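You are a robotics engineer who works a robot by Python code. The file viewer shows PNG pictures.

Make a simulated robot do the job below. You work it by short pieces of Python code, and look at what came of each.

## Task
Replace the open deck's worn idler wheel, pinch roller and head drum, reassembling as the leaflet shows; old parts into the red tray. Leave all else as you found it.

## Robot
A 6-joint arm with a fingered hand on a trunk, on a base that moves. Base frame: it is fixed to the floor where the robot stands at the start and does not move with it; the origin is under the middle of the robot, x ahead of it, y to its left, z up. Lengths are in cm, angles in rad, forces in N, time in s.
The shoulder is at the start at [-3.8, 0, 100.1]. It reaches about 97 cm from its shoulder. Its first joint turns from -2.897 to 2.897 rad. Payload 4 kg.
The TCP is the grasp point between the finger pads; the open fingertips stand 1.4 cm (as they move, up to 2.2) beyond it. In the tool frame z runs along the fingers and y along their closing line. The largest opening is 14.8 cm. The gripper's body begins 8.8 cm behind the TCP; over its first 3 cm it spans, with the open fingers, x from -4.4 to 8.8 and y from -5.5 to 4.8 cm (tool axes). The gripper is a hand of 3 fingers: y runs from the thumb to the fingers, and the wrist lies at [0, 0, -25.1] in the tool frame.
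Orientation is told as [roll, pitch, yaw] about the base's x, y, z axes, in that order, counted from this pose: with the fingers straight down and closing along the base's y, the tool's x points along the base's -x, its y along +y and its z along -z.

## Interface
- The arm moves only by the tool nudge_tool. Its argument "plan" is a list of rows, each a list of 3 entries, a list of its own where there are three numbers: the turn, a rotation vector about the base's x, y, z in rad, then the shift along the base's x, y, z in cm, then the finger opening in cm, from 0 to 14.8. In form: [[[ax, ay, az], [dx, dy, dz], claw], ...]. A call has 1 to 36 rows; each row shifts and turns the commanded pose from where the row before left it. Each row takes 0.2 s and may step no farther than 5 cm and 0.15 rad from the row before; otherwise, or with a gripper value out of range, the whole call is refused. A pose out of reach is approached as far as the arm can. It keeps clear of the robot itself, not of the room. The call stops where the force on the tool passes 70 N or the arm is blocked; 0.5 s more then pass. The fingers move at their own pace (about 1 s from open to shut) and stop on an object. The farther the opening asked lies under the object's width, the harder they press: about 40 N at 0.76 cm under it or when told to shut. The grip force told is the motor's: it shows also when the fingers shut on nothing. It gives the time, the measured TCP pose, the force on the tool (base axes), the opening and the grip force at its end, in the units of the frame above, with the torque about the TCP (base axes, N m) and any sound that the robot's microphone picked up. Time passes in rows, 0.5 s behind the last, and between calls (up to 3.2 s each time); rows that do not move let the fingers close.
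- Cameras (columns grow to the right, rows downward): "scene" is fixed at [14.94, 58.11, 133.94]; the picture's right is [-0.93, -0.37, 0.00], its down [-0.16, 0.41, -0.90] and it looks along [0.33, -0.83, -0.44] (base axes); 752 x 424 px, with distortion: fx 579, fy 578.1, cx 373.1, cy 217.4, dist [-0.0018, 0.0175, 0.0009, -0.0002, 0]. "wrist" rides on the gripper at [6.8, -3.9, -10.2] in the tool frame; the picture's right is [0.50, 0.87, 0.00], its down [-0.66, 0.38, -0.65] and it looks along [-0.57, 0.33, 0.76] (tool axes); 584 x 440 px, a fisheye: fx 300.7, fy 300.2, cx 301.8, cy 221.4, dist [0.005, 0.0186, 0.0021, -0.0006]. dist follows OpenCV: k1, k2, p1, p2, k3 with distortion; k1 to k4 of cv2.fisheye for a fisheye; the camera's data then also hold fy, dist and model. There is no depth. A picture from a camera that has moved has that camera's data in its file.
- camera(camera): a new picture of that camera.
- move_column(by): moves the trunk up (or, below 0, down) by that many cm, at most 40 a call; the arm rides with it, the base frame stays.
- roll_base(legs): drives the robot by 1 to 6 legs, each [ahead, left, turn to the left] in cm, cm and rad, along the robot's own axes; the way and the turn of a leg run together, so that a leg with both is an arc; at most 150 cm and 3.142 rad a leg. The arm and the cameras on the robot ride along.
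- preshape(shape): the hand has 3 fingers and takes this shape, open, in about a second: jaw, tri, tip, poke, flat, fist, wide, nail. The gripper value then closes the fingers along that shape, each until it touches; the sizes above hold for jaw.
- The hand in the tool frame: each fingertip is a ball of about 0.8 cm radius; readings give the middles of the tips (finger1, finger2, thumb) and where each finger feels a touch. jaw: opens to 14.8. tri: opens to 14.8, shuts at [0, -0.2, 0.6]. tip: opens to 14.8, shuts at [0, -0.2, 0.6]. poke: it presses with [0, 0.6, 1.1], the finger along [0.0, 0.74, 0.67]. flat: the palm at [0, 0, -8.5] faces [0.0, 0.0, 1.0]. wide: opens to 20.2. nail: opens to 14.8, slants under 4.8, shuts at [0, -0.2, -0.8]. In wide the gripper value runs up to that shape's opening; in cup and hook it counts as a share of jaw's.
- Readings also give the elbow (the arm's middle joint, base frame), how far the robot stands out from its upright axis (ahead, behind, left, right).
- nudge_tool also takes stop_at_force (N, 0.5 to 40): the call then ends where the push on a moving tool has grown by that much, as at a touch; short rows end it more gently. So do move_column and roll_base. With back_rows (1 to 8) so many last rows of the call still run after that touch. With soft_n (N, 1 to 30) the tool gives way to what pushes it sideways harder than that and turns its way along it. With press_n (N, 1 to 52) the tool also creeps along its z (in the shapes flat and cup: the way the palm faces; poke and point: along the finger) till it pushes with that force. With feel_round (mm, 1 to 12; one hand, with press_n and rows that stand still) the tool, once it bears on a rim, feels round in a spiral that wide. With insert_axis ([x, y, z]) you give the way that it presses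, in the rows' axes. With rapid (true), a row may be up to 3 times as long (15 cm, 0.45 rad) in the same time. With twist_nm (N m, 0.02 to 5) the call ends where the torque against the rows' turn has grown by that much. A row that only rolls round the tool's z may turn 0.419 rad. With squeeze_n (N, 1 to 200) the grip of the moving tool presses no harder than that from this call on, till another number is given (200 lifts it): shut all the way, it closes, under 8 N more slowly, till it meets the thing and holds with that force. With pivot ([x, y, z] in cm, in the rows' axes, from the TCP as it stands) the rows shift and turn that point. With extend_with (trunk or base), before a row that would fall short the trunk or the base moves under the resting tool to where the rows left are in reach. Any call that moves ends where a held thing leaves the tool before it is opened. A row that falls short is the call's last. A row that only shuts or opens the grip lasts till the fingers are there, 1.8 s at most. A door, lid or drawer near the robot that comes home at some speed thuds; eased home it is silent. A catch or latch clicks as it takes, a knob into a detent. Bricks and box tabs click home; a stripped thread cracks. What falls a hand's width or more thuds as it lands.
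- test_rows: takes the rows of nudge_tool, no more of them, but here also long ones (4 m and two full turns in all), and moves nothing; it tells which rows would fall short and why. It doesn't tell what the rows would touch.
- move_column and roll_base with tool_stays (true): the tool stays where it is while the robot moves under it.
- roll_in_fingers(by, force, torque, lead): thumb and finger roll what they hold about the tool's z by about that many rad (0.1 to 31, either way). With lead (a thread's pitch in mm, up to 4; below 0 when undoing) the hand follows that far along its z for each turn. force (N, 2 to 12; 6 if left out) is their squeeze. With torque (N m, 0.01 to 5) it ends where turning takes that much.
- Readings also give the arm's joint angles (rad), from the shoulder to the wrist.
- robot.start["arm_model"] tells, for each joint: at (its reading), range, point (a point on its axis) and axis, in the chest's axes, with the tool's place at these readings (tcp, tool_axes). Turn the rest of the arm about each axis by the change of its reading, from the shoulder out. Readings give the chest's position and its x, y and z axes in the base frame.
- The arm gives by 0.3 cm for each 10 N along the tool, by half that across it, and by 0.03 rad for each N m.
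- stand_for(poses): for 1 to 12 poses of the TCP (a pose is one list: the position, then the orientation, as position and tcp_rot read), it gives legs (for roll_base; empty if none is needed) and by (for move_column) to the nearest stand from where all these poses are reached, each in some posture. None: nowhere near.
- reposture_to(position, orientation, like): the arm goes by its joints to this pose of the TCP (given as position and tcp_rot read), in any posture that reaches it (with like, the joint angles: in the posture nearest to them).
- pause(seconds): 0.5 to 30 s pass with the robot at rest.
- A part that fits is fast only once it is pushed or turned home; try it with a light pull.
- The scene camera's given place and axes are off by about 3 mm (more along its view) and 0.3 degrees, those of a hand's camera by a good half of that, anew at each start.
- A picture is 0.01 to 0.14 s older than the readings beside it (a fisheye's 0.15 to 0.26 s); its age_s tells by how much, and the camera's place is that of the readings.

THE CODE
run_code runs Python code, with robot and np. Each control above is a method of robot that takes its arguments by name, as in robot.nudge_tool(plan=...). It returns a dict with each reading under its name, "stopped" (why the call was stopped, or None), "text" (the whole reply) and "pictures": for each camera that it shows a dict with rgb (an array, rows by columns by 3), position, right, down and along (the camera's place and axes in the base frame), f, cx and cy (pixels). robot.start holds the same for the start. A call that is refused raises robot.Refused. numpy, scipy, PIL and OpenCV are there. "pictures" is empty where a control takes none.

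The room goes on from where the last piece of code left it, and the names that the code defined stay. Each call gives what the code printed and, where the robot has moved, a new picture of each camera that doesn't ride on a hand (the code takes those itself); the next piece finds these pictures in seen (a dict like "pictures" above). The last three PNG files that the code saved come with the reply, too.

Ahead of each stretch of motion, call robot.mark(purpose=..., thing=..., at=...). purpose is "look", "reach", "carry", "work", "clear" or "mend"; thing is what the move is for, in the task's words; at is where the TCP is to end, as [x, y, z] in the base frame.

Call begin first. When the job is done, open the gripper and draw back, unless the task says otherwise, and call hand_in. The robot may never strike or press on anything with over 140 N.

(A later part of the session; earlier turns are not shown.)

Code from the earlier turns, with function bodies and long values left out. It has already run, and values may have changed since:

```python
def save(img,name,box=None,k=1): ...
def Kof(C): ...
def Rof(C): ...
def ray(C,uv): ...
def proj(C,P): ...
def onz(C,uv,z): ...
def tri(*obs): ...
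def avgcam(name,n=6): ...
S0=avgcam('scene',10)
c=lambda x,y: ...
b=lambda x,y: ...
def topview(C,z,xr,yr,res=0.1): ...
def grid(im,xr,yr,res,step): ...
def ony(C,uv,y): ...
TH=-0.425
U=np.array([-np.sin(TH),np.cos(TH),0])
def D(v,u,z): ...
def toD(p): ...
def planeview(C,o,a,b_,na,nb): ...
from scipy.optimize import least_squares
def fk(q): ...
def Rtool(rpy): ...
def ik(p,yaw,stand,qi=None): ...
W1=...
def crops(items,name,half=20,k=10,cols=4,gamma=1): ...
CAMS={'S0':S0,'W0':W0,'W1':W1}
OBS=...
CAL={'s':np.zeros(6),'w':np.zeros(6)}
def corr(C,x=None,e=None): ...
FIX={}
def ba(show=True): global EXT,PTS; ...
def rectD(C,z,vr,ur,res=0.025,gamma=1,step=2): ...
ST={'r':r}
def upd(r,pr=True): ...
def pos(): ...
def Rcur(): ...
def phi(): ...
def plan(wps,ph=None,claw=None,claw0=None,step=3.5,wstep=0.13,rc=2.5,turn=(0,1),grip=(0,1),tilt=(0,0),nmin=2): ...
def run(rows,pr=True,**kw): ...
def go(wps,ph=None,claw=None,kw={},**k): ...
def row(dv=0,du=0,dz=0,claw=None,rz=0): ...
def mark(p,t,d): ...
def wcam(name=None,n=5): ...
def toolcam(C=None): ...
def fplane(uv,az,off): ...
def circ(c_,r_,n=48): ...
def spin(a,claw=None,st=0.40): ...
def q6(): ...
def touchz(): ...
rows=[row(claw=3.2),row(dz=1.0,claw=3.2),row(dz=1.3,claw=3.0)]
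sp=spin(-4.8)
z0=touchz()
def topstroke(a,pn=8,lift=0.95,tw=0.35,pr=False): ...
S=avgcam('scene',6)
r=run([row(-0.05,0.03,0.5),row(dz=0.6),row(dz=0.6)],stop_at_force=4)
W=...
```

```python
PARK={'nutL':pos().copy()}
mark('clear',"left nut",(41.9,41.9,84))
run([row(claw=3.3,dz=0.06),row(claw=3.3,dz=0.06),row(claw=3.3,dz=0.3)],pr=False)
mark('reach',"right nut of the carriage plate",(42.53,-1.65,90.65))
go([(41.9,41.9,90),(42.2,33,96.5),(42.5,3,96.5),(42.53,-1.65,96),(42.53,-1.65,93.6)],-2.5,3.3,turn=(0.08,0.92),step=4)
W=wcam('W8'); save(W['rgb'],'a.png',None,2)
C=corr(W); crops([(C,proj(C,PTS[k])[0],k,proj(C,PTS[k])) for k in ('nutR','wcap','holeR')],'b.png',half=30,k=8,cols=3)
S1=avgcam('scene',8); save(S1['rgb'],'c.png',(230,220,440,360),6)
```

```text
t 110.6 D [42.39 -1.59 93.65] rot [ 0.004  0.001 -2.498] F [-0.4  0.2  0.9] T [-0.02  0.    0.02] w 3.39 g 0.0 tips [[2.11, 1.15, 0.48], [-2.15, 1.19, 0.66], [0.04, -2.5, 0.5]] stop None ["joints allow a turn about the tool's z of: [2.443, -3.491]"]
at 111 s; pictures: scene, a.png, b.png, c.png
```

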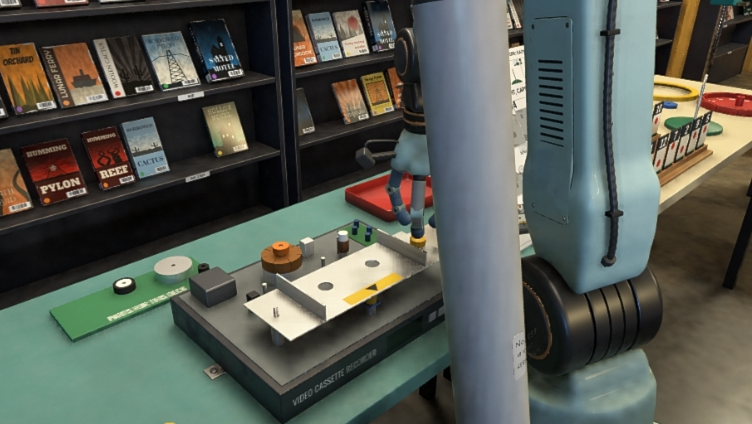

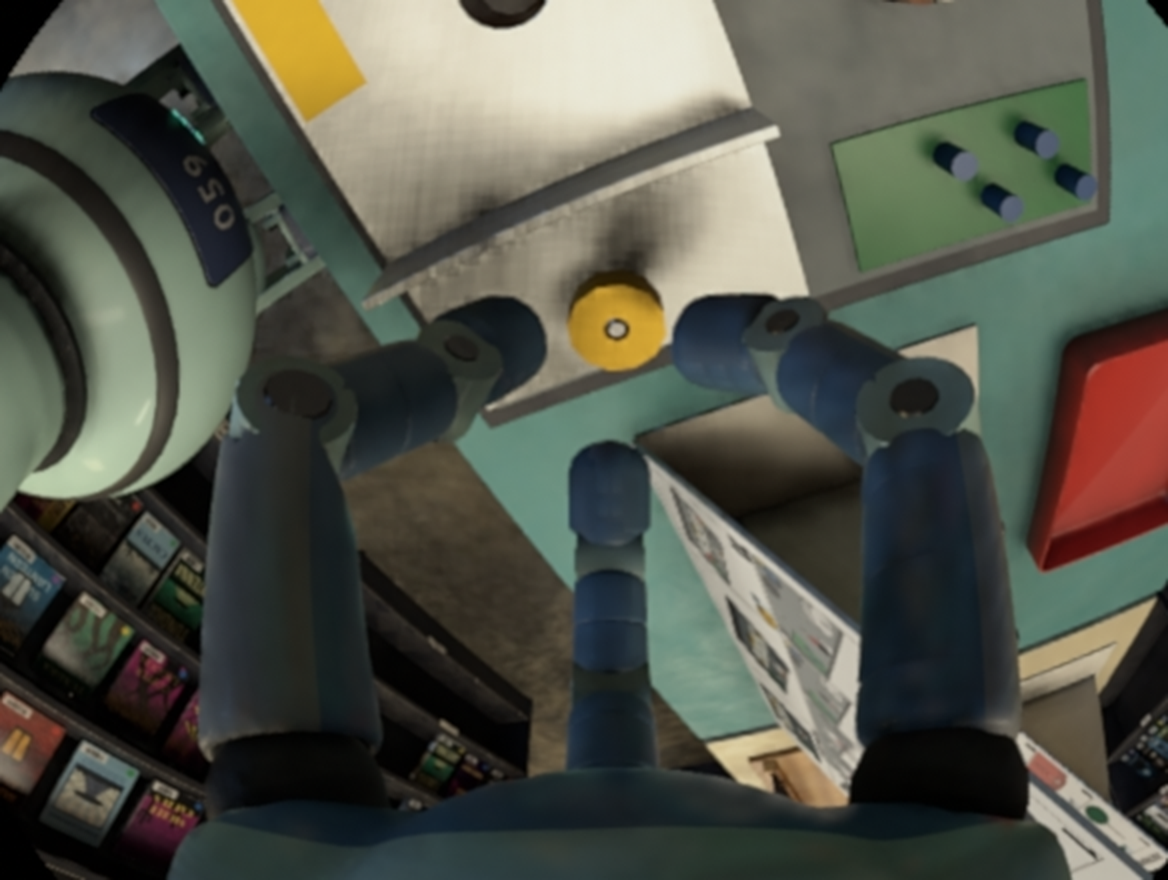

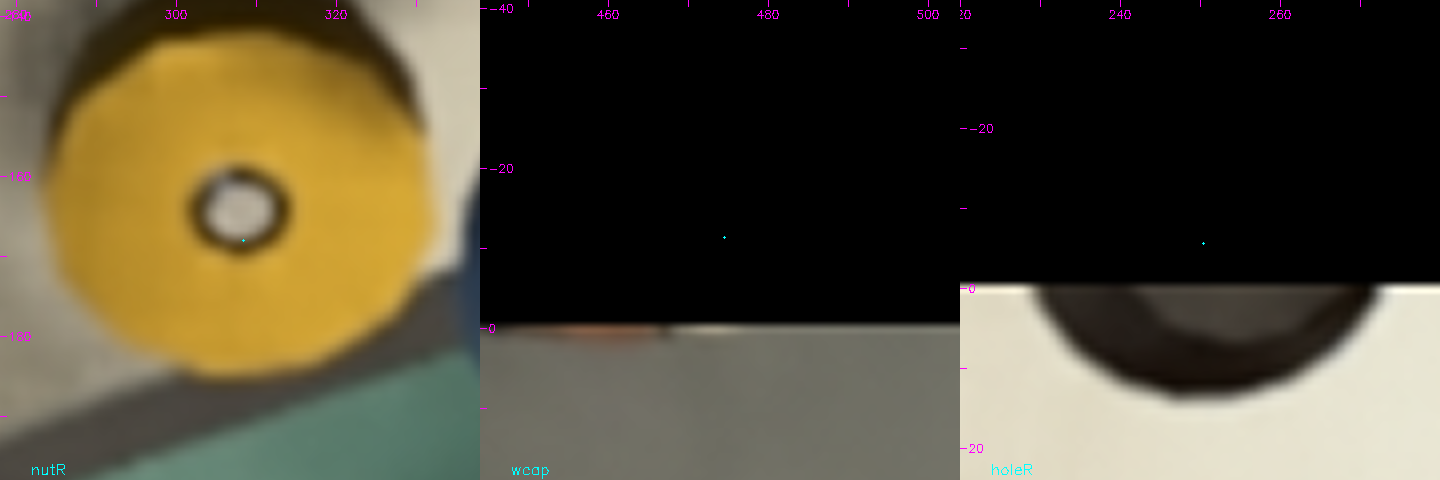

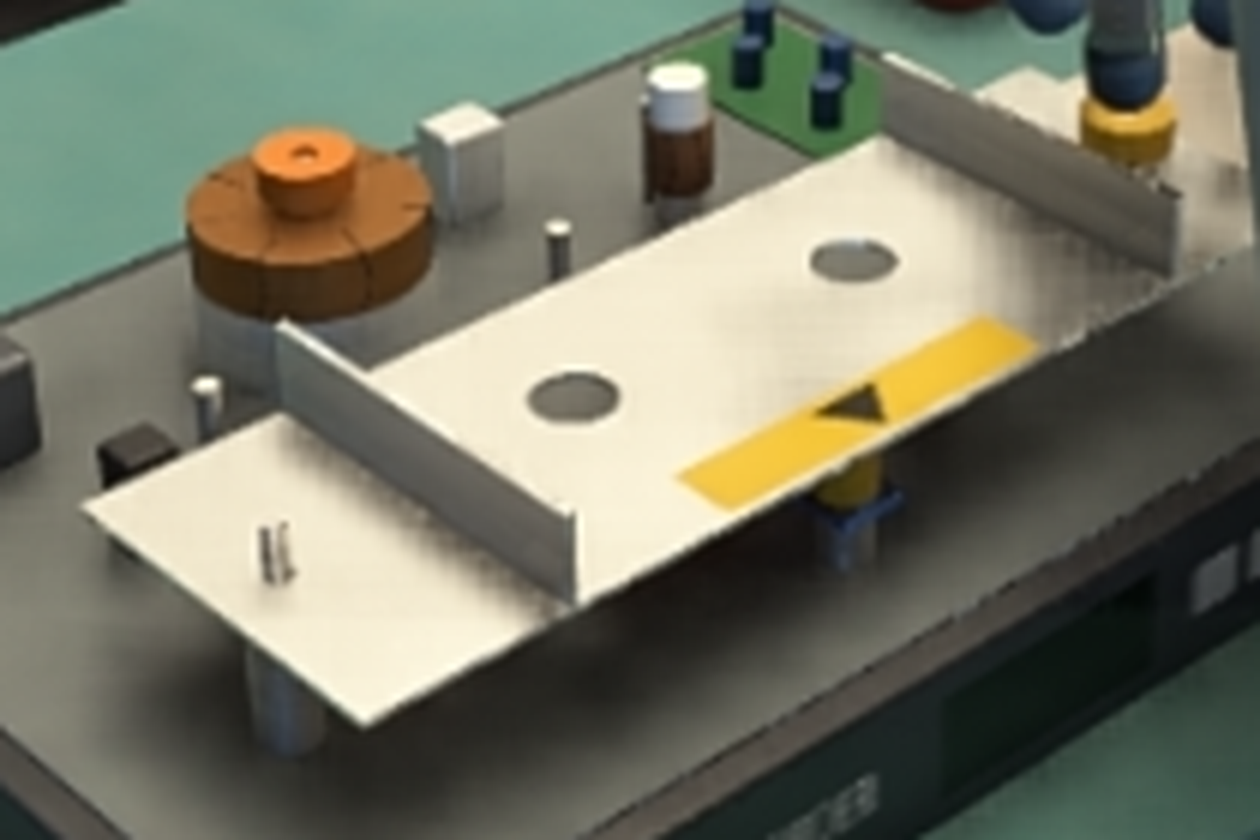

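```python
OBS['W8']=dict(nutR=(307.9,164.4)); ba()
ST['cmd']=pos().copy()
def run(rows,pr=True,**kw):
    r=None
    while rows:
        part,rows=rows[:36],rows[36:]
        r=upd(robot.nudge_tool(plan=part,**kw),pr); ST['claw']=part[-1][2]
        d=toD(np.sum([x[1] for x in part],0)); m=pos()
        c_=ST['cmd']+d
        if r['stopped'] or 'soft_n' in kw or 'feel_round' in kw:
            if np.hypot(d[0],d[1])>0.25 or 'soft_n' in kw or 'feel_round' in kw: c_[:2]=m[:2]
            c_[2]=m[2]
        elif 'press_n' in kw: c_[2]=m[2]-0.03*kw['press_n']
        elif np.linalg.norm(r['ft_force'])<2: c_+=0.25*(m-c_)
        ST['cmd']=c_
        if r['stopped']: break
    return r
_plan=plan
def plan(wps,*a,**k):
    global pos
    p_=pos; pos=lambda: ST['cmd'].copy()
    try: return _plan(wps,*a,**k)
    finally: pos=p_
nr=toD(PTS['nutR'])
ST['cmd']=np.array([42.46,-1.62,93.63])
go([(nr[0],nr[1],90.68)],-2.5,3.3,step=1.0,kw=dict(stop_at_force=7))
mark('work',"right nut of the carriage plate",(nr[0],nr[1],90.7))
run([row(claw=0),row(claw=0)],squeeze_n=22)
print(touchz())
W=wcam(); save(W['rgb'],'a.png',(150,100,450,340),4)
```

```text
S0 max res 0.22 nutL
W0 max res 0.22 nutL
W1 max res 0.23 knob
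W2 max res 0.2 nutL
W3 max res 0.02 nutL
W5 max res 0.08 nutL
W8 max res 0.09 nutR
{'s': array([ 0.073, -0.09 ,  0.49 ,  0.002,  0.004,  0.007]), 'w': array([-0.098, -0.047, -0.097,  0.002,  0.001, -0.001])} [-0.053  0.003 -0.121  0.003  0.003 -0.003]
holeL [46.41  -2.979 89.185] [43.509 16.421 89.185]
holeR [ 42.722 -11.171  89.169] [43.528  7.438 89.169]
knob [56.756 -8.742 90.551] [55.312 15.437 90.551]
ndrum [77.86  -8.075 82.58 ] [74.262 24.747 82.58 ]
nidler [82.312 -1.316 81.986] [75.532 32.74  81.986]
nutL [49.191  5.61  90.611] [42.502 25.393 90.611]
nutR [ 38.147 -18.961  90.528] [42.571 -1.545 90.528]
wcap [ 50.685 -18.061  89.396] [53.623  4.445 89.396]
t 112.1 D [42.46 -1.42 90.87] rot [-0.006 -0.001 -2.498] F [ 0.9 -0.9  0.5] T [0.05 0.03 0.03] w 3.39 g 0.1 tips [[2.11, 1.15, 0.48], [-2.15, 1.19, 0.66], [0.05, -2.44, 0.51]] stop None ['touch: [-, -, [0.32, -3.98, -0.76]]', "joints allow a turn about the tool's z of: [2.443, -3.491]"]
t 113.5 D [42.5  -1.45 90.76] rot [-0.005 -0.001 -2.498] F [ 2.2  0.1 -0.1] T [-0.04 -0.03 -0.04] w 2.15 g 22.0 tips [[1.6, 0.82, 0.44], [-1.61, 0.88, 0.58], [-0.01, -1.5, 0.56]] stop None ['mean force: [0.5, -0.25, 0.35]', 'touch: [[1.15, 0.71, 0.57], [-1.2, 0.62, 0.48], [-0.08, -1.09, 0.5]]', "joints allow a turn about the tool's z of: [2.443, -3.491]"]
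[90.19 90.28 90.27]
at 114 s; pictures: scene, a.png
```

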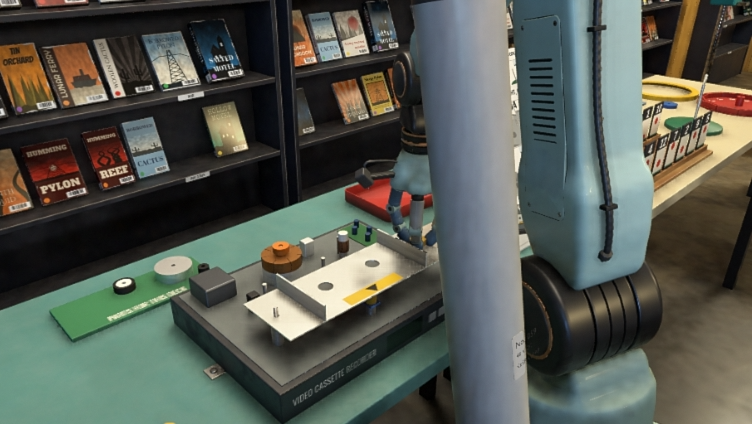

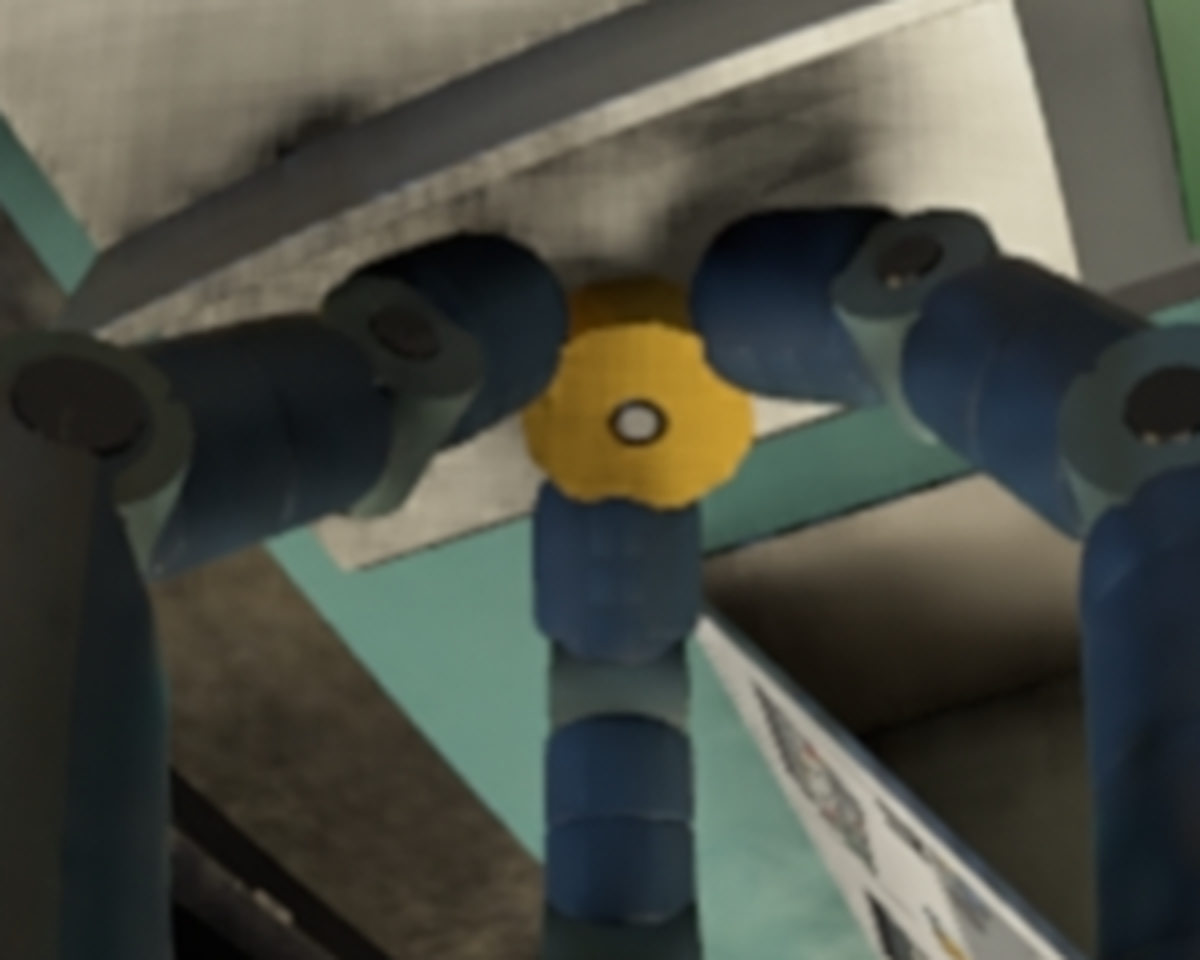

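```python
run([row(rz=0.06),row(rz=0.06)])
run([row(rz=0.115) for _ in range(5)],twist_nm=0.45)
W=wcam(); save(W['rgb'],'a.png',(150,100,450,340),4)
```

```text
t 114.7 D [42.5  -1.45 90.78] rot [-0.005 -0.002 -2.382] F [ 0.2  0.8 -0.5] T [ 0.01 -0.02 -0.08] w 2.1 g 21.9 tips [[1.5, 0.79, 0.51], [-1.61, 0.79, 0.61], [-0.01, -1.5, 0.56]] stop None ['touch: [[1.11, 0.74, 0.52], [-1.24, 0.7, 0.5], [-0.14, -1.11, 0.52]]', "joints allow a turn about the tool's z of: [2.618, -3.316]"]
t 116.2 D [42.37 -1.57 90.67] rot [-0.001 -0.003 -1.806] F [-0.5  0.1  0.8] T [-0.   -0.01 -0.03] w 2.1 g 22.3 tips [[1.4, 0.89, 0.51], [-1.7, 0.81, 0.59], [-0.01, -1.5, 0.56]] stop None ['touch: [[1.02, 0.82, 0.51], [-1.26, 0.5, 0.63], [-0.12, -1.12, 0.45]]', "joints allow a turn about the tool's z of: [3.142, -2.793]"]
at 116 s; pictures: scene, a.png
```

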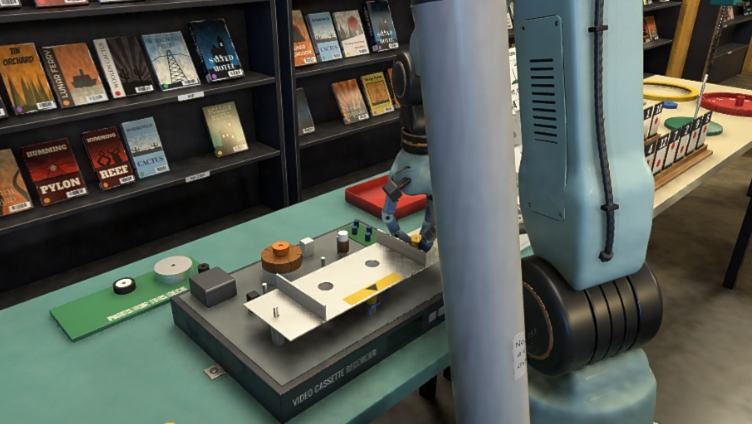

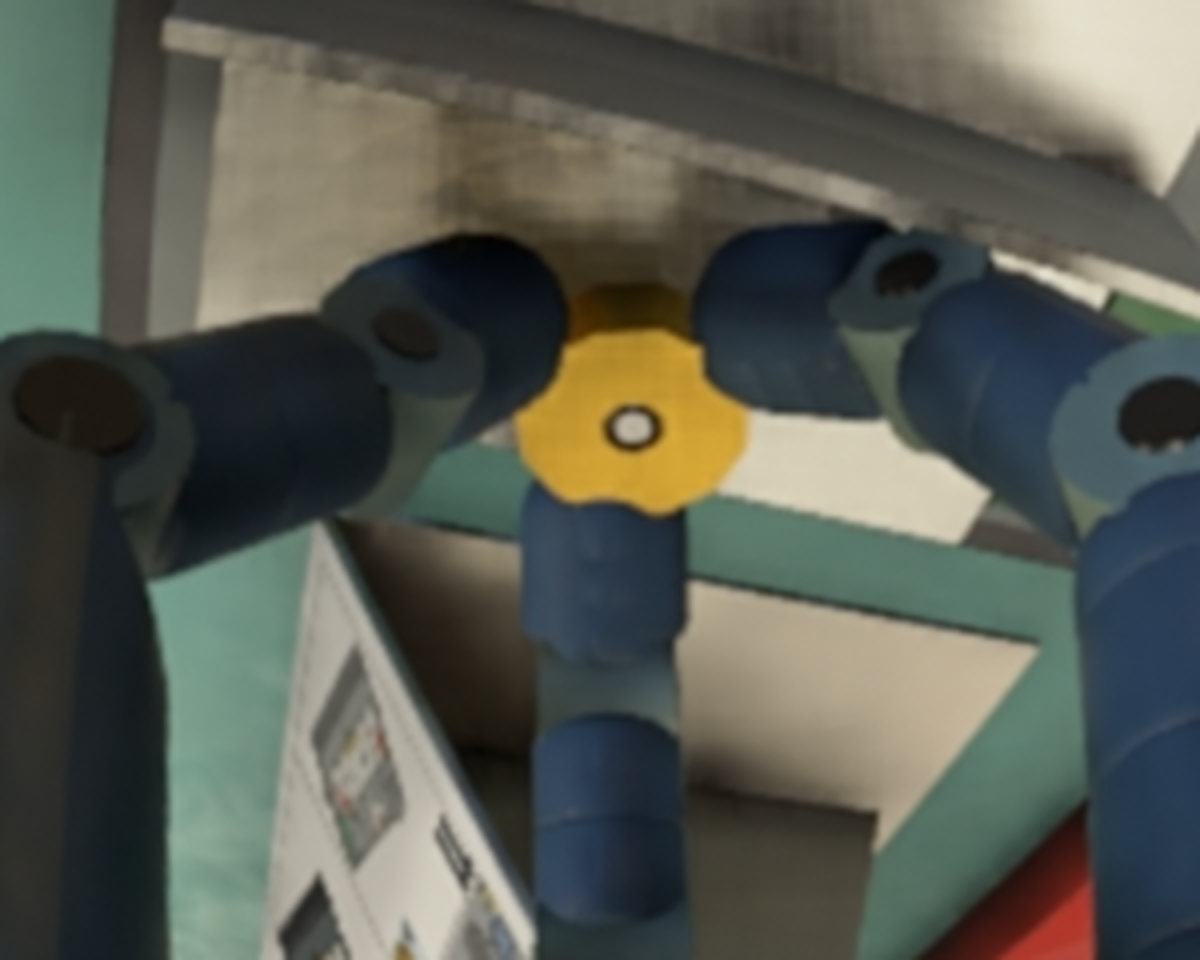

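```python
C=corr(CAMS['W8']); print('leaflet corner',toD(onz(C,b(637,440),80.1)),toD(onz(C,b(976,325),80.1)),'tray',toD(onz(C,b(1070,340),82)),toD(onz(C,b(1045,570),82)))
lc=toD(onz(C,b(637,440),80.1))
assert lc[1]<-13.3
rows=[row(claw=3.0),row(dz=0.9,claw=3.0),row(dz=1.3,claw=3.0)]
sp=spin(-3.0)
for i,x in enumerate(sp): x[2]=float(3.0+(0.8-3.0)*min(1,(i+1)/4))
ST['claw']=0.8
run(rows+sp+[row(0.03,-0.03,-0.6)],squeeze_n=14); print(q6())
run([row(),row()],press_n=8,pr=False); z0=touchz()
r=run(spin(5.7),press_n=8,twist_nm=0.35,pr=False); print(z0,touchz(),pos(),r['stopped'],q6())
if not r['stopped']: r=topstroke(5.7)
W=wcam(); save(W['rgb'],'a.png',(150,100,450,340),4)
```

```text
leaflet corner [ 38.886 -13.807  80.1  ] [ 57.86  -13.481  80.1  ] tray [ 62.749 -14.829  82.   ] [ 64.281 -37.514  82.   ]
t 120.0 D [42.48 -1.6  92.44] rot [-0.002 -0.002  1.472] F [0.4 0.4 0. ] T [-0.    0.03 -0.04] w 0.73 g 0.0 tips [[0.95, 0.6, 0.62], [-0.98, 0.59, 0.56], [0.09, -1.21, 0.61]] stop None ["joints allow a turn about the tool's z of: [0.175, -5.76]"]
2.772
[90.59 90.57 90.65] [90.86 90.76 90.71] [42.515 -1.559 92.23 ] None -2.934
stroke [90.66 90.61 90.57] -> [90.7  90.74 90.77] [42.67 -1.5  92.29] [ 1.6 -0.9  9. ] [0.0, 0.03, -0.04] None [] 132.7
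at 133 s; pictures: scene, a.png
```

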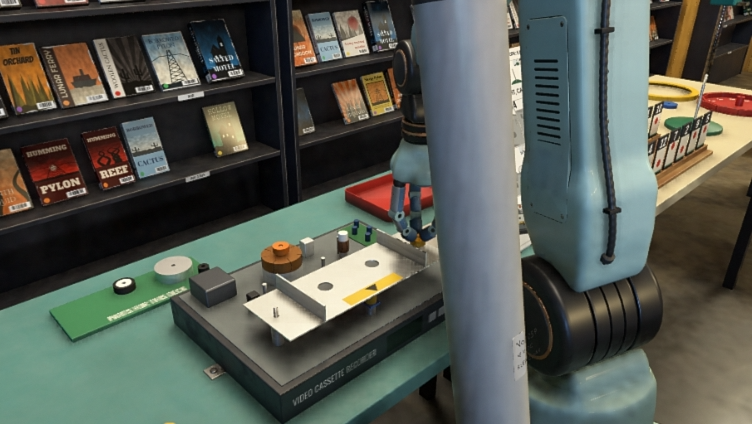

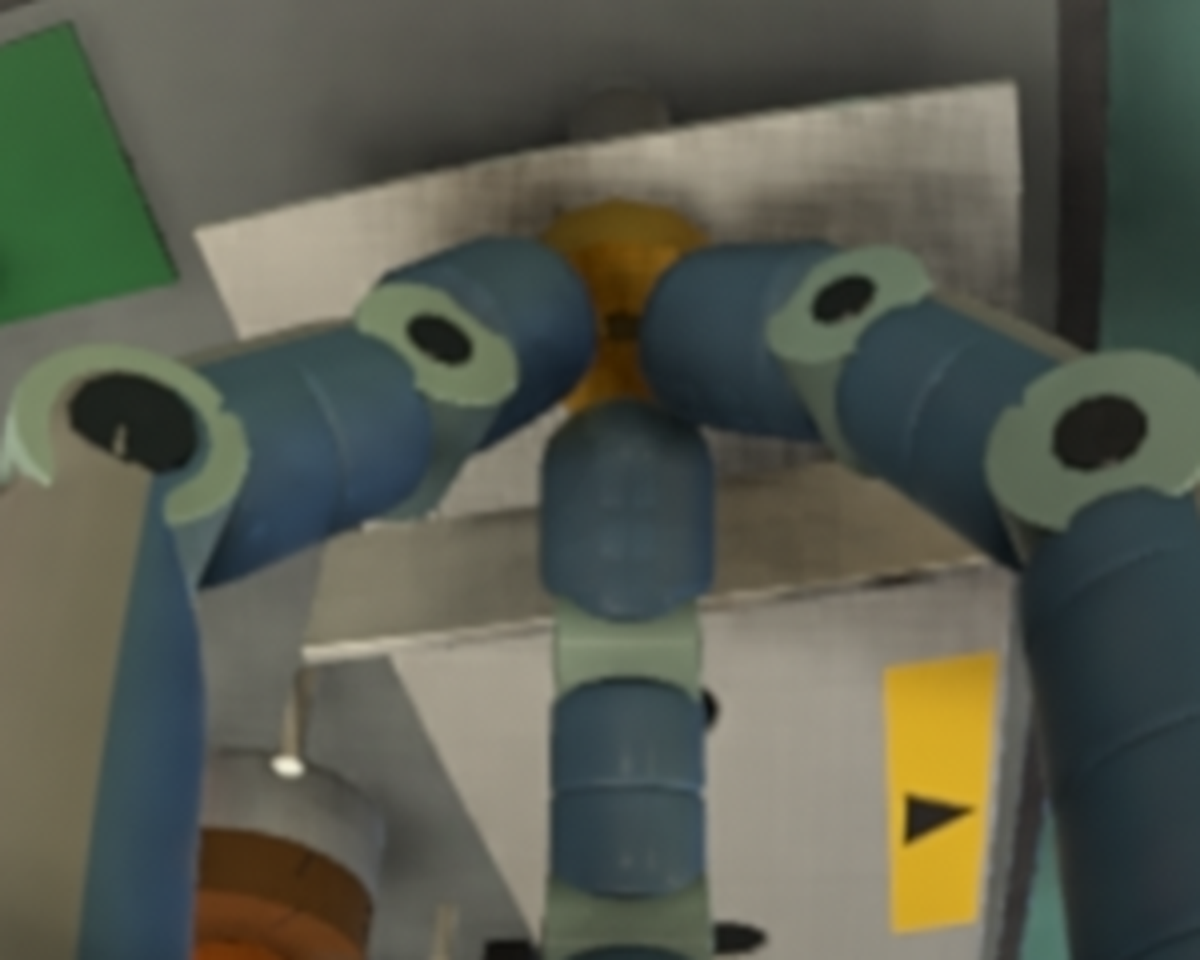

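```python
run([row(dz=0.9),row(dz=0.2),row(rz=-0.4,claw=2.0),row(rz=-0.4,claw=3.1),row(rz=-0.35,claw=3.1)])
W=wcam('W9'); C=corr(W)
its=[(C,proj(C,D(nr[0],nr[1],90.5))[0],str(z),np.r_[proj(C,circ((nr[0],nr[1],z),1.29)),proj(C,circ((nr[0],nr[1],z),.3,12))]) for z in (90.55,90.85)]
crops(its,'a.png',half=36,k=9,cols=2)
S=avgcam('scene',6);crops([(S0,(417,240),'before'),(S,(417,240),'now')],'b.png',half=18,k=16,cols=2)
```

```text
t 134.1 D [42.61 -1.6  92.96] rot [-0.002 -0.004 -0.26 ] F [ 0.3  1.  -0.5] T [-0.    0.03  0.03] w 3.04 g 0.1 tips [[1.98, 1.27, 0.58], [-1.94, 1.16, 0.6], [-0.05, -2.33, 0.59]] stop None ["joints allow a turn about the tool's z of: [4.712, -1.222]"]
at 134 s; pictures: scene, a.png, b.png
```

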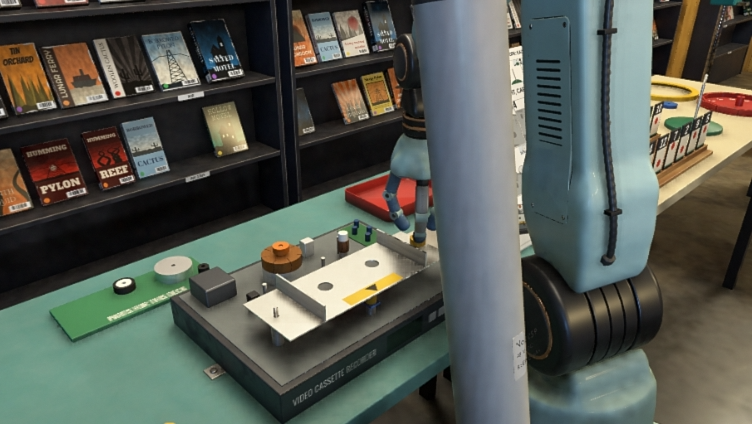

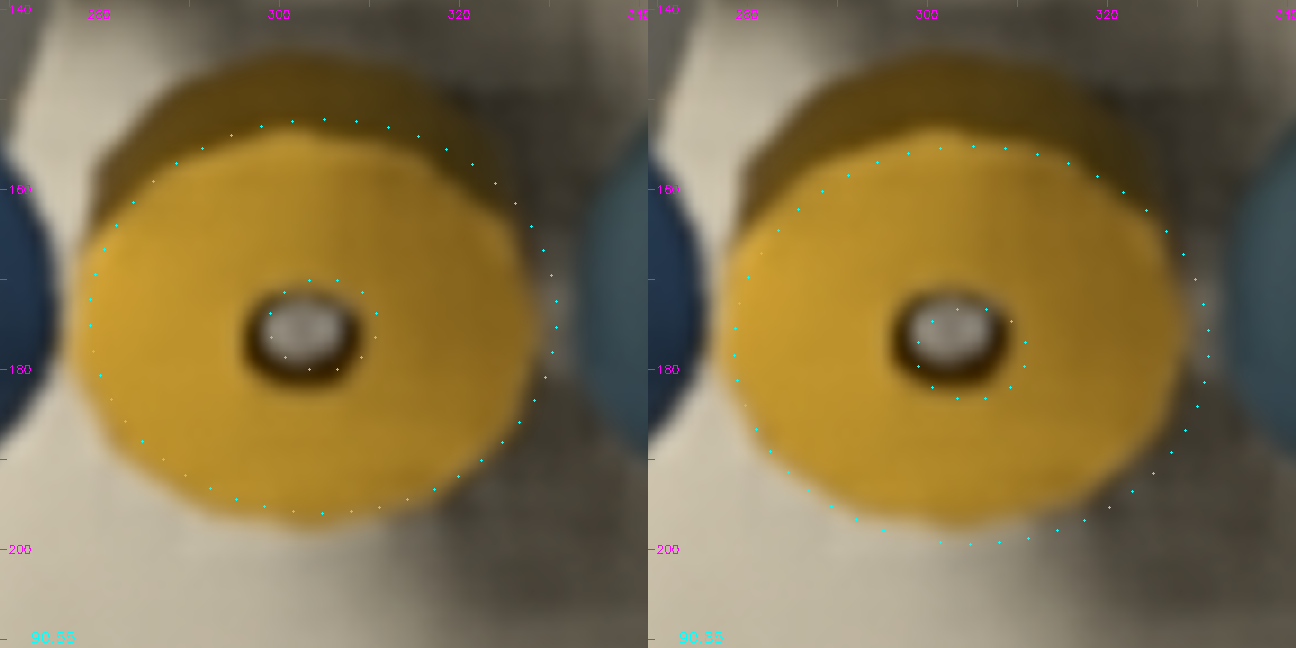

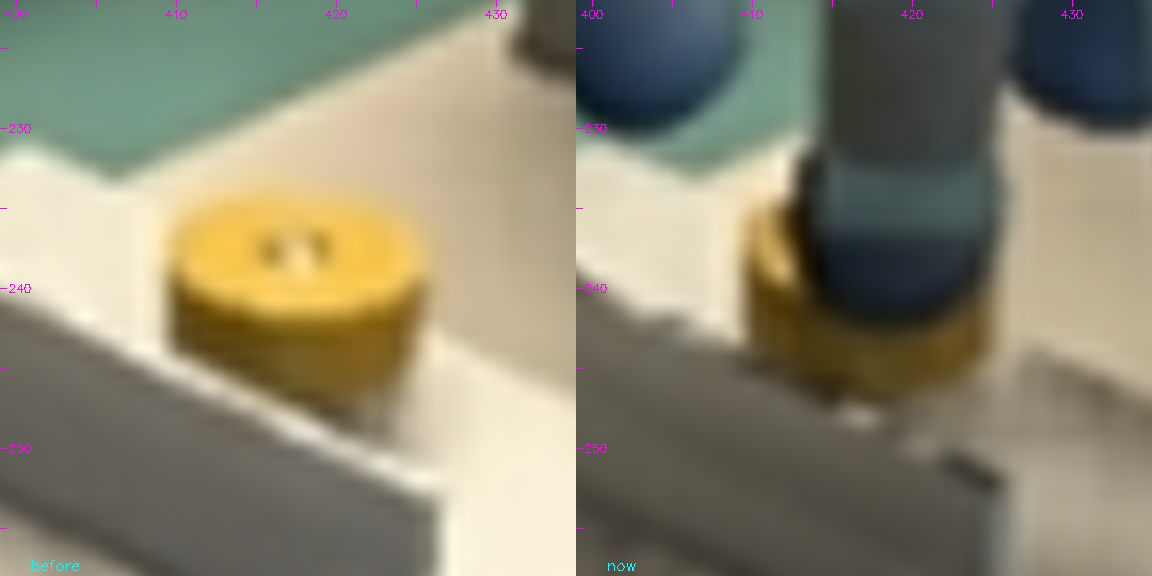

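```python
OBS['W9']=dict(nutR=(302.5,175.5)); ba(False); nr=toD(PTS['nutR']); print(nr)
sp=spin(-4.5)
for i,x in enumerate(sp): x[2]=float(3.1+(1.25-3.1)*min(1,(i+1)/4))
ST['claw']=1.25
d=nr-ST['cmd']; print(d)
run(sp+[row(d[0],d[1],-0.6)]); print(q6())
run([row(),row(),row()],press_n=14); z0=touchz()
Wa=wcam()
r=run(spin(5.6),press_n=14,twist_nm=0.35); print(z0,touchz(),pos(),r['stopped'],q6())
W=wcam(); crops([(Wa,(305,185),'start'),(W,(305,185),'end')],'a.png',half=40,k=8,cols=2,gamma=0.7)
```

```text
[42.605 -1.589 90.493]
[ 0.065 -0.023 -2.609]
t 137.2 D [42.59 -1.32 92.37] rot [-0.005 -0.007  1.521] F [-0.2  0.5 -0.6] T [-0.01 -0.04 -0.01] w 1.29 g 0.0 tips [[1.23, 0.69, 0.59], [-1.25, 0.66, 0.55], [0.01, -1.45, 0.59]] stop None ["joints allow a turn about the tool's z of: [0.175, -5.585]"]
2.721
t 138.2 D [42.52 -1.76 91.98] rot [-0.004 -0.002  1.523] F [-1.3 -1.9 14.8] T [-0.13  0.09  0.01] w 1.36 g 0.2 tips [[1.18, 0.66, 0.38], [-1.25, 0.66, 0.55], [0.01, -1.45, 0.59]] stop None ['mean force: [-2.56, -0.96, 10.07]', 'touch: [[0.88, 0.49, 1.39], [-1.15, 0.59, 1.31], [-0.06, -1.39, 1.22]]', "joints allow a turn about the tool's z of: [0.175, -5.585]"]
t 141.5 D [42.71 -1.43 92.34] rot [-0.002 -0.002  0.839] F [-0.3  3.5 17.1] T [-0.02  0.14 -0.06] w 1.24 g 0.0 tips [[1.24, 0.74, 0.61], [-1.32, 0.61, 0.58], [0.01, -1.45, 0.59]] stop None ['touch: [[1.14, 0.46, 1.52], -, -]', "joints allow a turn about the tool's z of: [5.76, 0.0]"]
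[90.59 90.67 90.77] [90.82] [42.708 -1.428 92.34 ] None -2.868
at 142 s; pictures: scene, a.png
```

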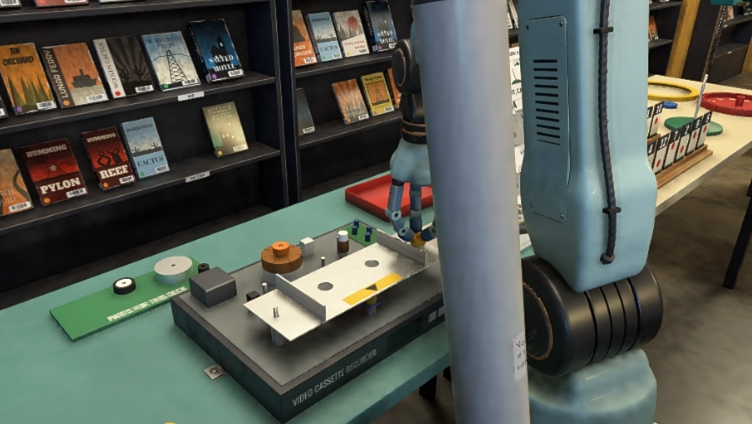

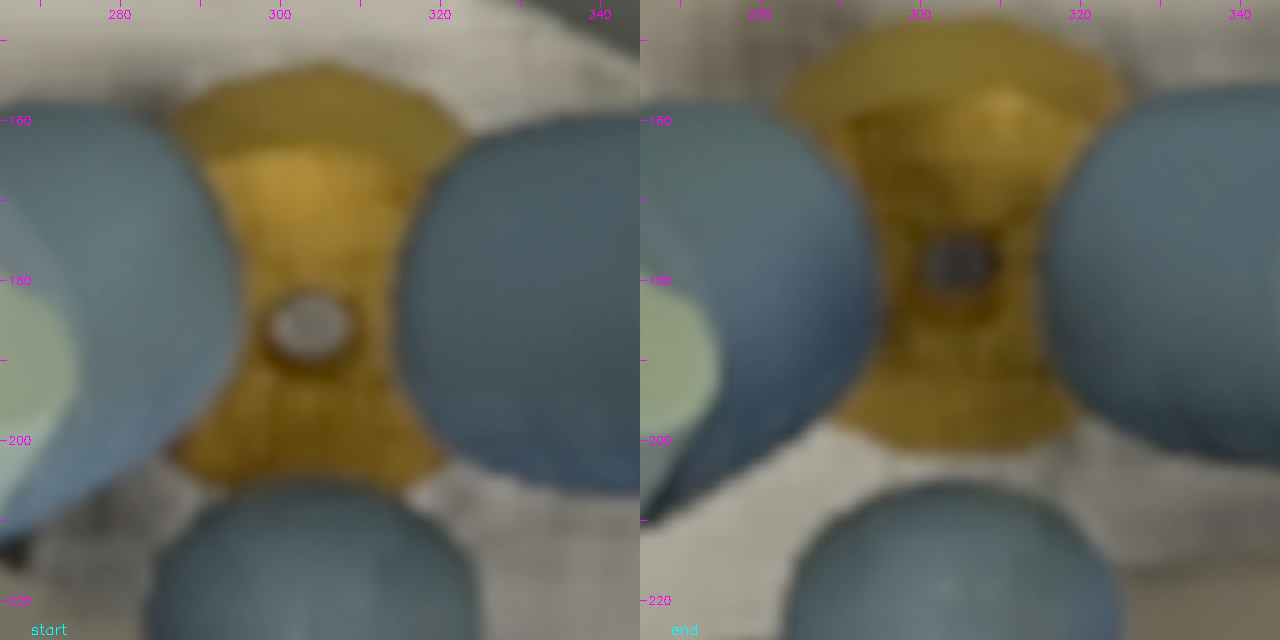

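```python
r=topstroke(5.6,pn=14,lift=1.2)
run([row(dz=1.0),row(dz=0.25),row(rz=-0.4,claw=2.0),row(rz=-0.4,claw=3.1),row(rz=-0.33,claw=3.1)])
W=wcam('W10'); C=corr(W)
its=[(C,proj(C,D(nr[0],nr[1],90.5))[0],str(z),np.r_[proj(C,circ((nr[0],nr[1],z),1.29)),proj(C,circ((nr[0],nr[1],z),.3,12))]) for z in (90.55,90.85)]
crops(its,'a.png',half=36,k=9,cols=2)
```

```text
stroke [90.84] -> [90.68 90.99] [42.69 -1.48 92.27] [-0.6  1.5 15.3] [0.01, 0.15, -0.04] None [] 149.4
t 150.9 D [42.59 -1.46 93.05] rot [-0.008 -0.004 -0.292] F [ 0.9 -0.5 -0.4] T [ 0.    0.   -0.03] w 3.0 g 0.0 tips [[2.01, 1.21, 0.64], [-2.06, 1.19, 0.63], [-0.04, -2.3, 0.58]] stop None ["joints allow a turn about the tool's z of: [4.712, -1.222]"]
at 151 s; pictures: scene, a.png
```

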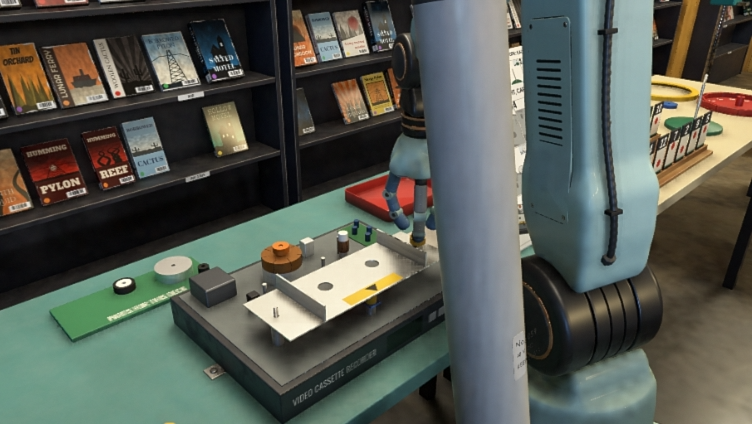

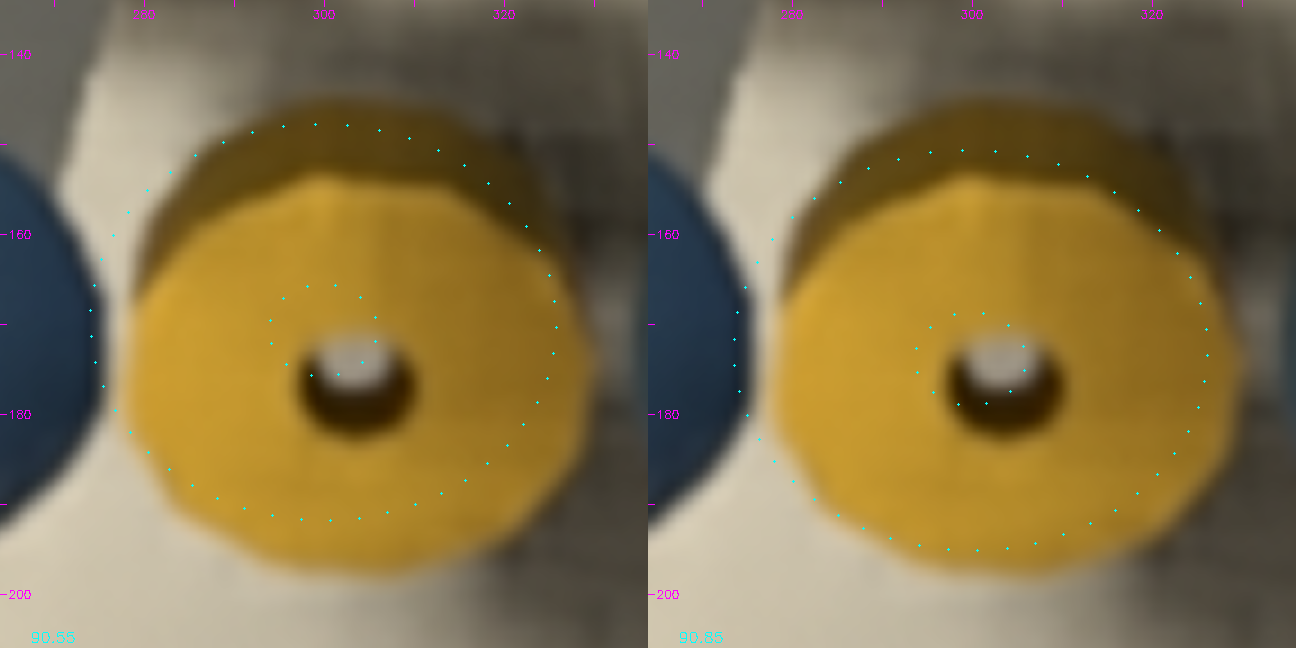

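```python
def ba(show=True):
    global PTS,EXT
    names=sorted({k for o in OBS.values() for k in o}); names=[n for n in names if sum(n in o for o in OBS.values())>=2]
    wc=[c_ for c_ in OBS if CAMS[c_]['model']=='fisheye' and any(k in names for k in OBS[c_])]
    X0=[tri(*[(CAMS[c_],o[n]) for c_,o in OBS.items() if n in o])[0] for n in names]
    def f(x,pr=False):
        res=[x[:3]/np.array([.3,.3,.45]),x[3:6]/0.005,x[6:9]/0.17,x[9:12]/0.003]
        E=x[12:12+6*len(wc)].reshape(-1,6); X=x[12+6*len(wc):].reshape(-1,3)
        for c_,o in OBS.items():
            ks=[k for k in o if k in names]
            if not ks: continue
            if c_ in wc:
                e=E[wc.index(c_)]; s_=1.5 if c_=='W0' else 1
                res+= [e[:3]/(0.09*s_),e[3:]/(0.003*s_)]; C=corr(CAMS[c_],x[6:12],e)
            else: C=corr(CAMS[c_],x[:6])
            d=proj(C,X[[names.index(k) for k in ks]])-np.array([o[k] for k in ks]); res.append(d.ravel()/0.35)
            if pr: print(c_,np.abs(d).max().round(2),ks[np.abs(d).max(1).argmax()],end='; ')
        for k,(p,sg) in FIX.items():
            if k in names: res.append((X[names.index(k)]-p)/sg)
        return np.concatenate(res)
    r=least_squares(f,np.r_[np.zeros(12+6*len(wc)),np.ravel(X0)],x_scale='jac')
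    CAL['s']=r.x[:6];CAL['w']=r.x[6:12]
    EXT={c_:r.x[12+6*i:18+6*i] for i,c_ in enumerate(wc)}
    PTS=dict(zip(names,r.x[12+6*len(wc):].reshape(-1,3)))
    if show:
        f(r.x,True); print('\n',CAL)
        for k,p in PTS.items(): print(k,toD(p).round(2),end='; ')
        print()
OBS['W10']=dict(nutR=(303.3,173.5)); ba(); TC=toolcam()
print('held nut top in tool frame',onz(TC,(303.3,204.8),0.09))
def rel(uv,z,ph=None,zt=None):
    # offset (v,u) from the tool axis of a point at height z seen at pixel uv
    zt=pos()[2] if zt is None else zt
    p=onz(TC,uv,zt-z); ph=phi() if ph is None else ph
    return toD(Rtool([0,0,ph+TH])@p)[:2]
o=rel((303.3,173.5),90.53); print(o,ST['cmd'])
run([row(o[0]/2,o[1]/2,-0.7),row(o[0]/2,o[1]/2,-0.8),row(0,0,-0.6)],stop_at_force=7)
run([row(claw=0),row(claw=0)],squeeze_n=16); print(touchz())
run([row(rz=0.11,dz=0.05) for _ in range(6)]+[row()],twist_nm=0.3)
W=wcam(); save(W['rgb'],'a.png',(150,100,450,340),4)
```

```text
S0 0.16 nutL; W0 0.16 ndrum; W1 0.14 knob; W2 0.12 nutL; W3 0.02 nutL; W5 0.04 nutL; W8 0.03 nutR; W9 0.06 nutR; W10 0.07 nutR; 
 {'s': array([ 0.066, -0.031,  0.539,  0.001,  0.004,  0.007]), 'w': array([-0.079, -0.058, -0.082,  0.002,  0.001, -0.001])}
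holeL [43.55 16.43 89.21]; holeR [43.56  7.45 89.2 ]; knob [55.34 15.45 90.59]; ndrum [74.29 24.76 82.63]; nidler [75.56 32.74 82.04]; nutL [42.52 25.41 90.63]; nutR [42.6  -1.53 90.59]; wcap [53.64  4.47 89.46]; 
held nut top in tool frame [-0.027  0.056  0.09 ]
[-0.035  0.042] [42.599 -1.505 93.087]
t 152.1 D [42.43 -1.49 90.96] rot [-0.008 -0.004 -0.285] F [-0.2 -0.1  0.3] T [0.04 0.04 0.06] w 2.98 g 0.1 tips [[1.99, 1.13, 0.72], [-2.06, 1.19, 0.63], [-0.04, -2.3, 0.58]] stop None ['touch: [[3.6, 2.64, -0.5], -, -]', "joints allow a turn about the tool's z of: [4.712, -1.222]"]
t 153.2 D [42.41 -1.51 90.92] rot [-0.007 -0.003 -0.285] F [ 0.3 -1.7 -0.4] T [-0.03  0.01  0.03] w 1.97 g 11.5 tips [[1.42, 0.91, 0.52], [-1.6, 0.99, 0.58], [-0.05, -1.65, 0.67]] stop None ['mean force: [-0.68, -0.9, 0.33]', 'touch: [[0.98, 0.49, 0.5], [-1.19, 0.56, 0.62], [0.06, -1.17, 0.59]]', "joints allow a turn about the tool's z of: [4.712, -1.222]"]
[90.41 90.3  90.34]
t 155.1 D [42.53 -1.59 91.31] rot [-0.003 -0.005  0.371] F [ 0.1 -0.8 -0.4] T [ 0.   -0.01  0.03] w 1.98 g 11.1 tips [[1.33, 0.76, 0.53], [-1.53, 0.83, 0.56], [0.0, -1.72, 0.56]] stop None ['touch: [[1.07, 0.47, 0.49], [-1.25, 0.52, 0.67], [0.05, -1.29, 0.6]]', "joints allow a turn about the tool's z of: [5.411, -0.524]"]
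at 155 s; pictures: scene, a.png
```

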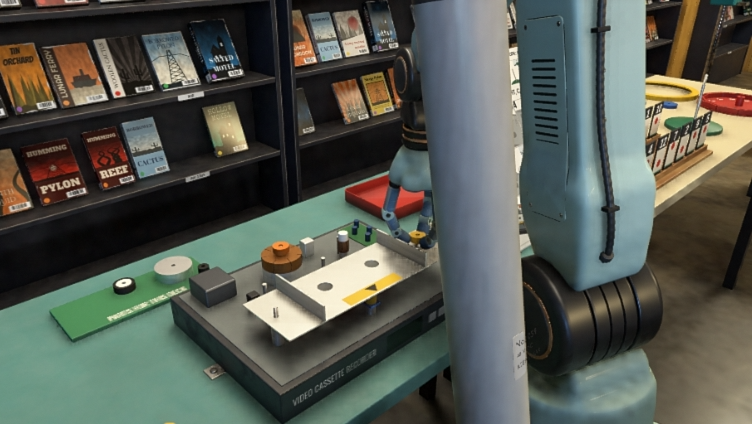

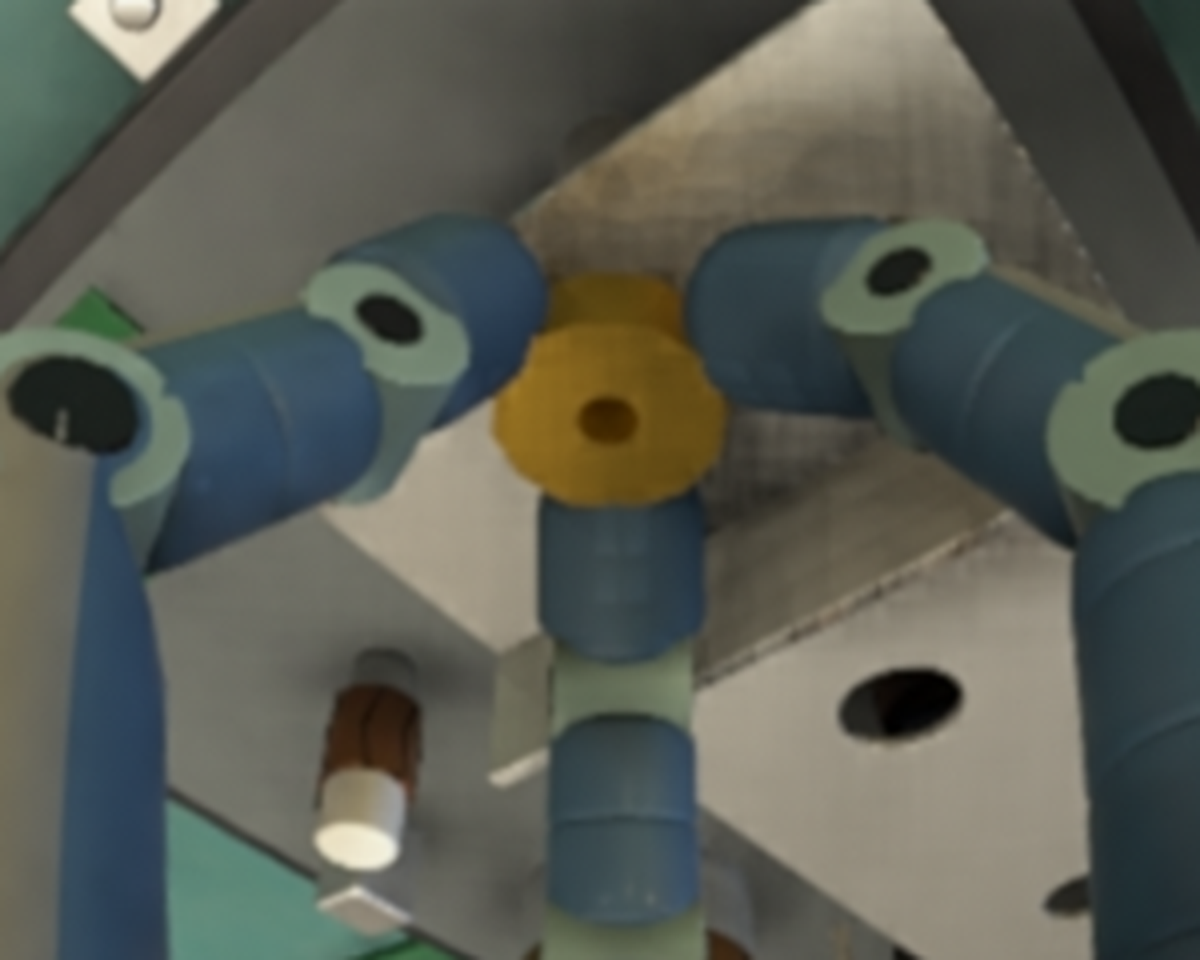

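```python
mark('carry',"right nut of the carriage plate",(41.9,58.0,81.4))
r=run([row(dz=0.5),row(dz=0.6),row(dz=0.6)],stop_at_force=4)
if not r['stopped']:
    c0=ST['cmd']
    go([(c0[0],c0[1],96),(42.2,30,96),(41.9,58,89),(41.9,58,82.3)],-1.571,0,turn=(0.1,0.85),step=4.5)
    run([row(dz=-0.35) for _ in range(4)],stop_at_force=2.5)
    W=wcam('W11'); save(W['rgb'],'a.png',None,2)
C=corr(S1)
def onu(C,uv,u):
    d=ray(C,uv); return toD(C['position']+d*(u-C['position']@U)/(d@U))
k6=lambda x,y:(230+x/6-.42,220+y/6-.42)
for n,p in [('post base',k6(845,560)),('cap base',k6(848,497)),('link L',k6(838,522)),('link R',k6(905,492))]: print(n,onu(C,p,12),onu(C,p,12.7),onu(C,p,11.3))
print('pillar base',onu(C,k6(288,738),25.41))
for n,a1,a2 in [('pinR',k6(558,229),b(593,236)),('pinL',k6(207,385),b(764,330)),('erase',k6(135,445),b(812,335)),('audio',k6(462,122),b(514,315))]:
    print(n,toD(tri((C,a1),(corr(W1),a2))[0]))
```

```text
t 156.3 D [42.6  -1.4  92.98] rot [-0.003 -0.005  0.371] F [-0.2 -0.4 -0.2] T [ 0.   -0.01 -0.03] w 1.97 g 11.2 tips [[1.33, 0.76, 0.53], [-1.53, 0.83, 0.56], [0.0, -1.72, 0.56]] stop None ['touch: [[0.99, 0.4, 0.42], [-1.22, 0.53, 0.53], [-0.04, -1.35, 0.66]]', "joints allow a turn about the tool's z of: [5.411, -0.524]"]
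t 161.0 D [41.97 58.04 82.25] rot [-0.002  0.002 -1.576] F [ 0.3 -0.5 -0.1] T [ 0.   -0.03 -0.02] w 1.97 g 11.4 tips [[1.52, 0.65, 0.46], [-1.56, 0.85, 0.66], [0.0, -1.72, 0.56]] stop None ['touch: [[1.02, 0.39, 0.51], [-1.21, 0.4, 0.6], [0.0, -1.31, 0.6]]', "joints allow a turn about the tool's z of: [1.745, -4.014]"]
t 162.2 D [41.85 57.92 81.57] rot [-0.002  0.004 -1.576] F [ 0.9 -0.3  0.5] T [-0.03 -0.    0.01] w 1.99 g 13.2 tips [[1.52, 0.65, 0.46], [-1.64, 0.86, 0.52], [0.0, -1.72, 0.56]] stop stopped in row 4: the force on the tool changed by as much as was asked; the commanded pose now lies on the row's line, as far along as the tool got ['touch: [[1.15, 0.35, 0.51], [-1.23, 0.4, 0.6], [0.06, -1.42, 0.65]]', "joints allow a turn about the tool's z of: [1.745, -4.014]", "stopped in row 4: the force on the tool changed by as much as was asked; the commanded pose now lies on the row's line, as far along as the tool got"]
post base [39.01  12.    84.865] [38.275 12.7   85.597] [39.746 11.3   84.132]
cap base [38.915 12.    86.715] [38.181 12.7   87.419] [39.649 11.3   86.01 ]
link L [39.254 12.    85.831] [38.516 12.7   86.548] [39.993 11.3   85.113]
link R [37.019 12.    87.811] [36.314 12.7   88.499] [37.725 11.3   87.123]
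pillar base [42.681 25.41  84.817]
pinR [52.049 10.012 87.593]
pinL [51.965 20.96  87.659]
erase [50.767 23.671 87.697]
audio [58.038  8.491 87.826]
at 162 s; pictures: scene, a.png
```

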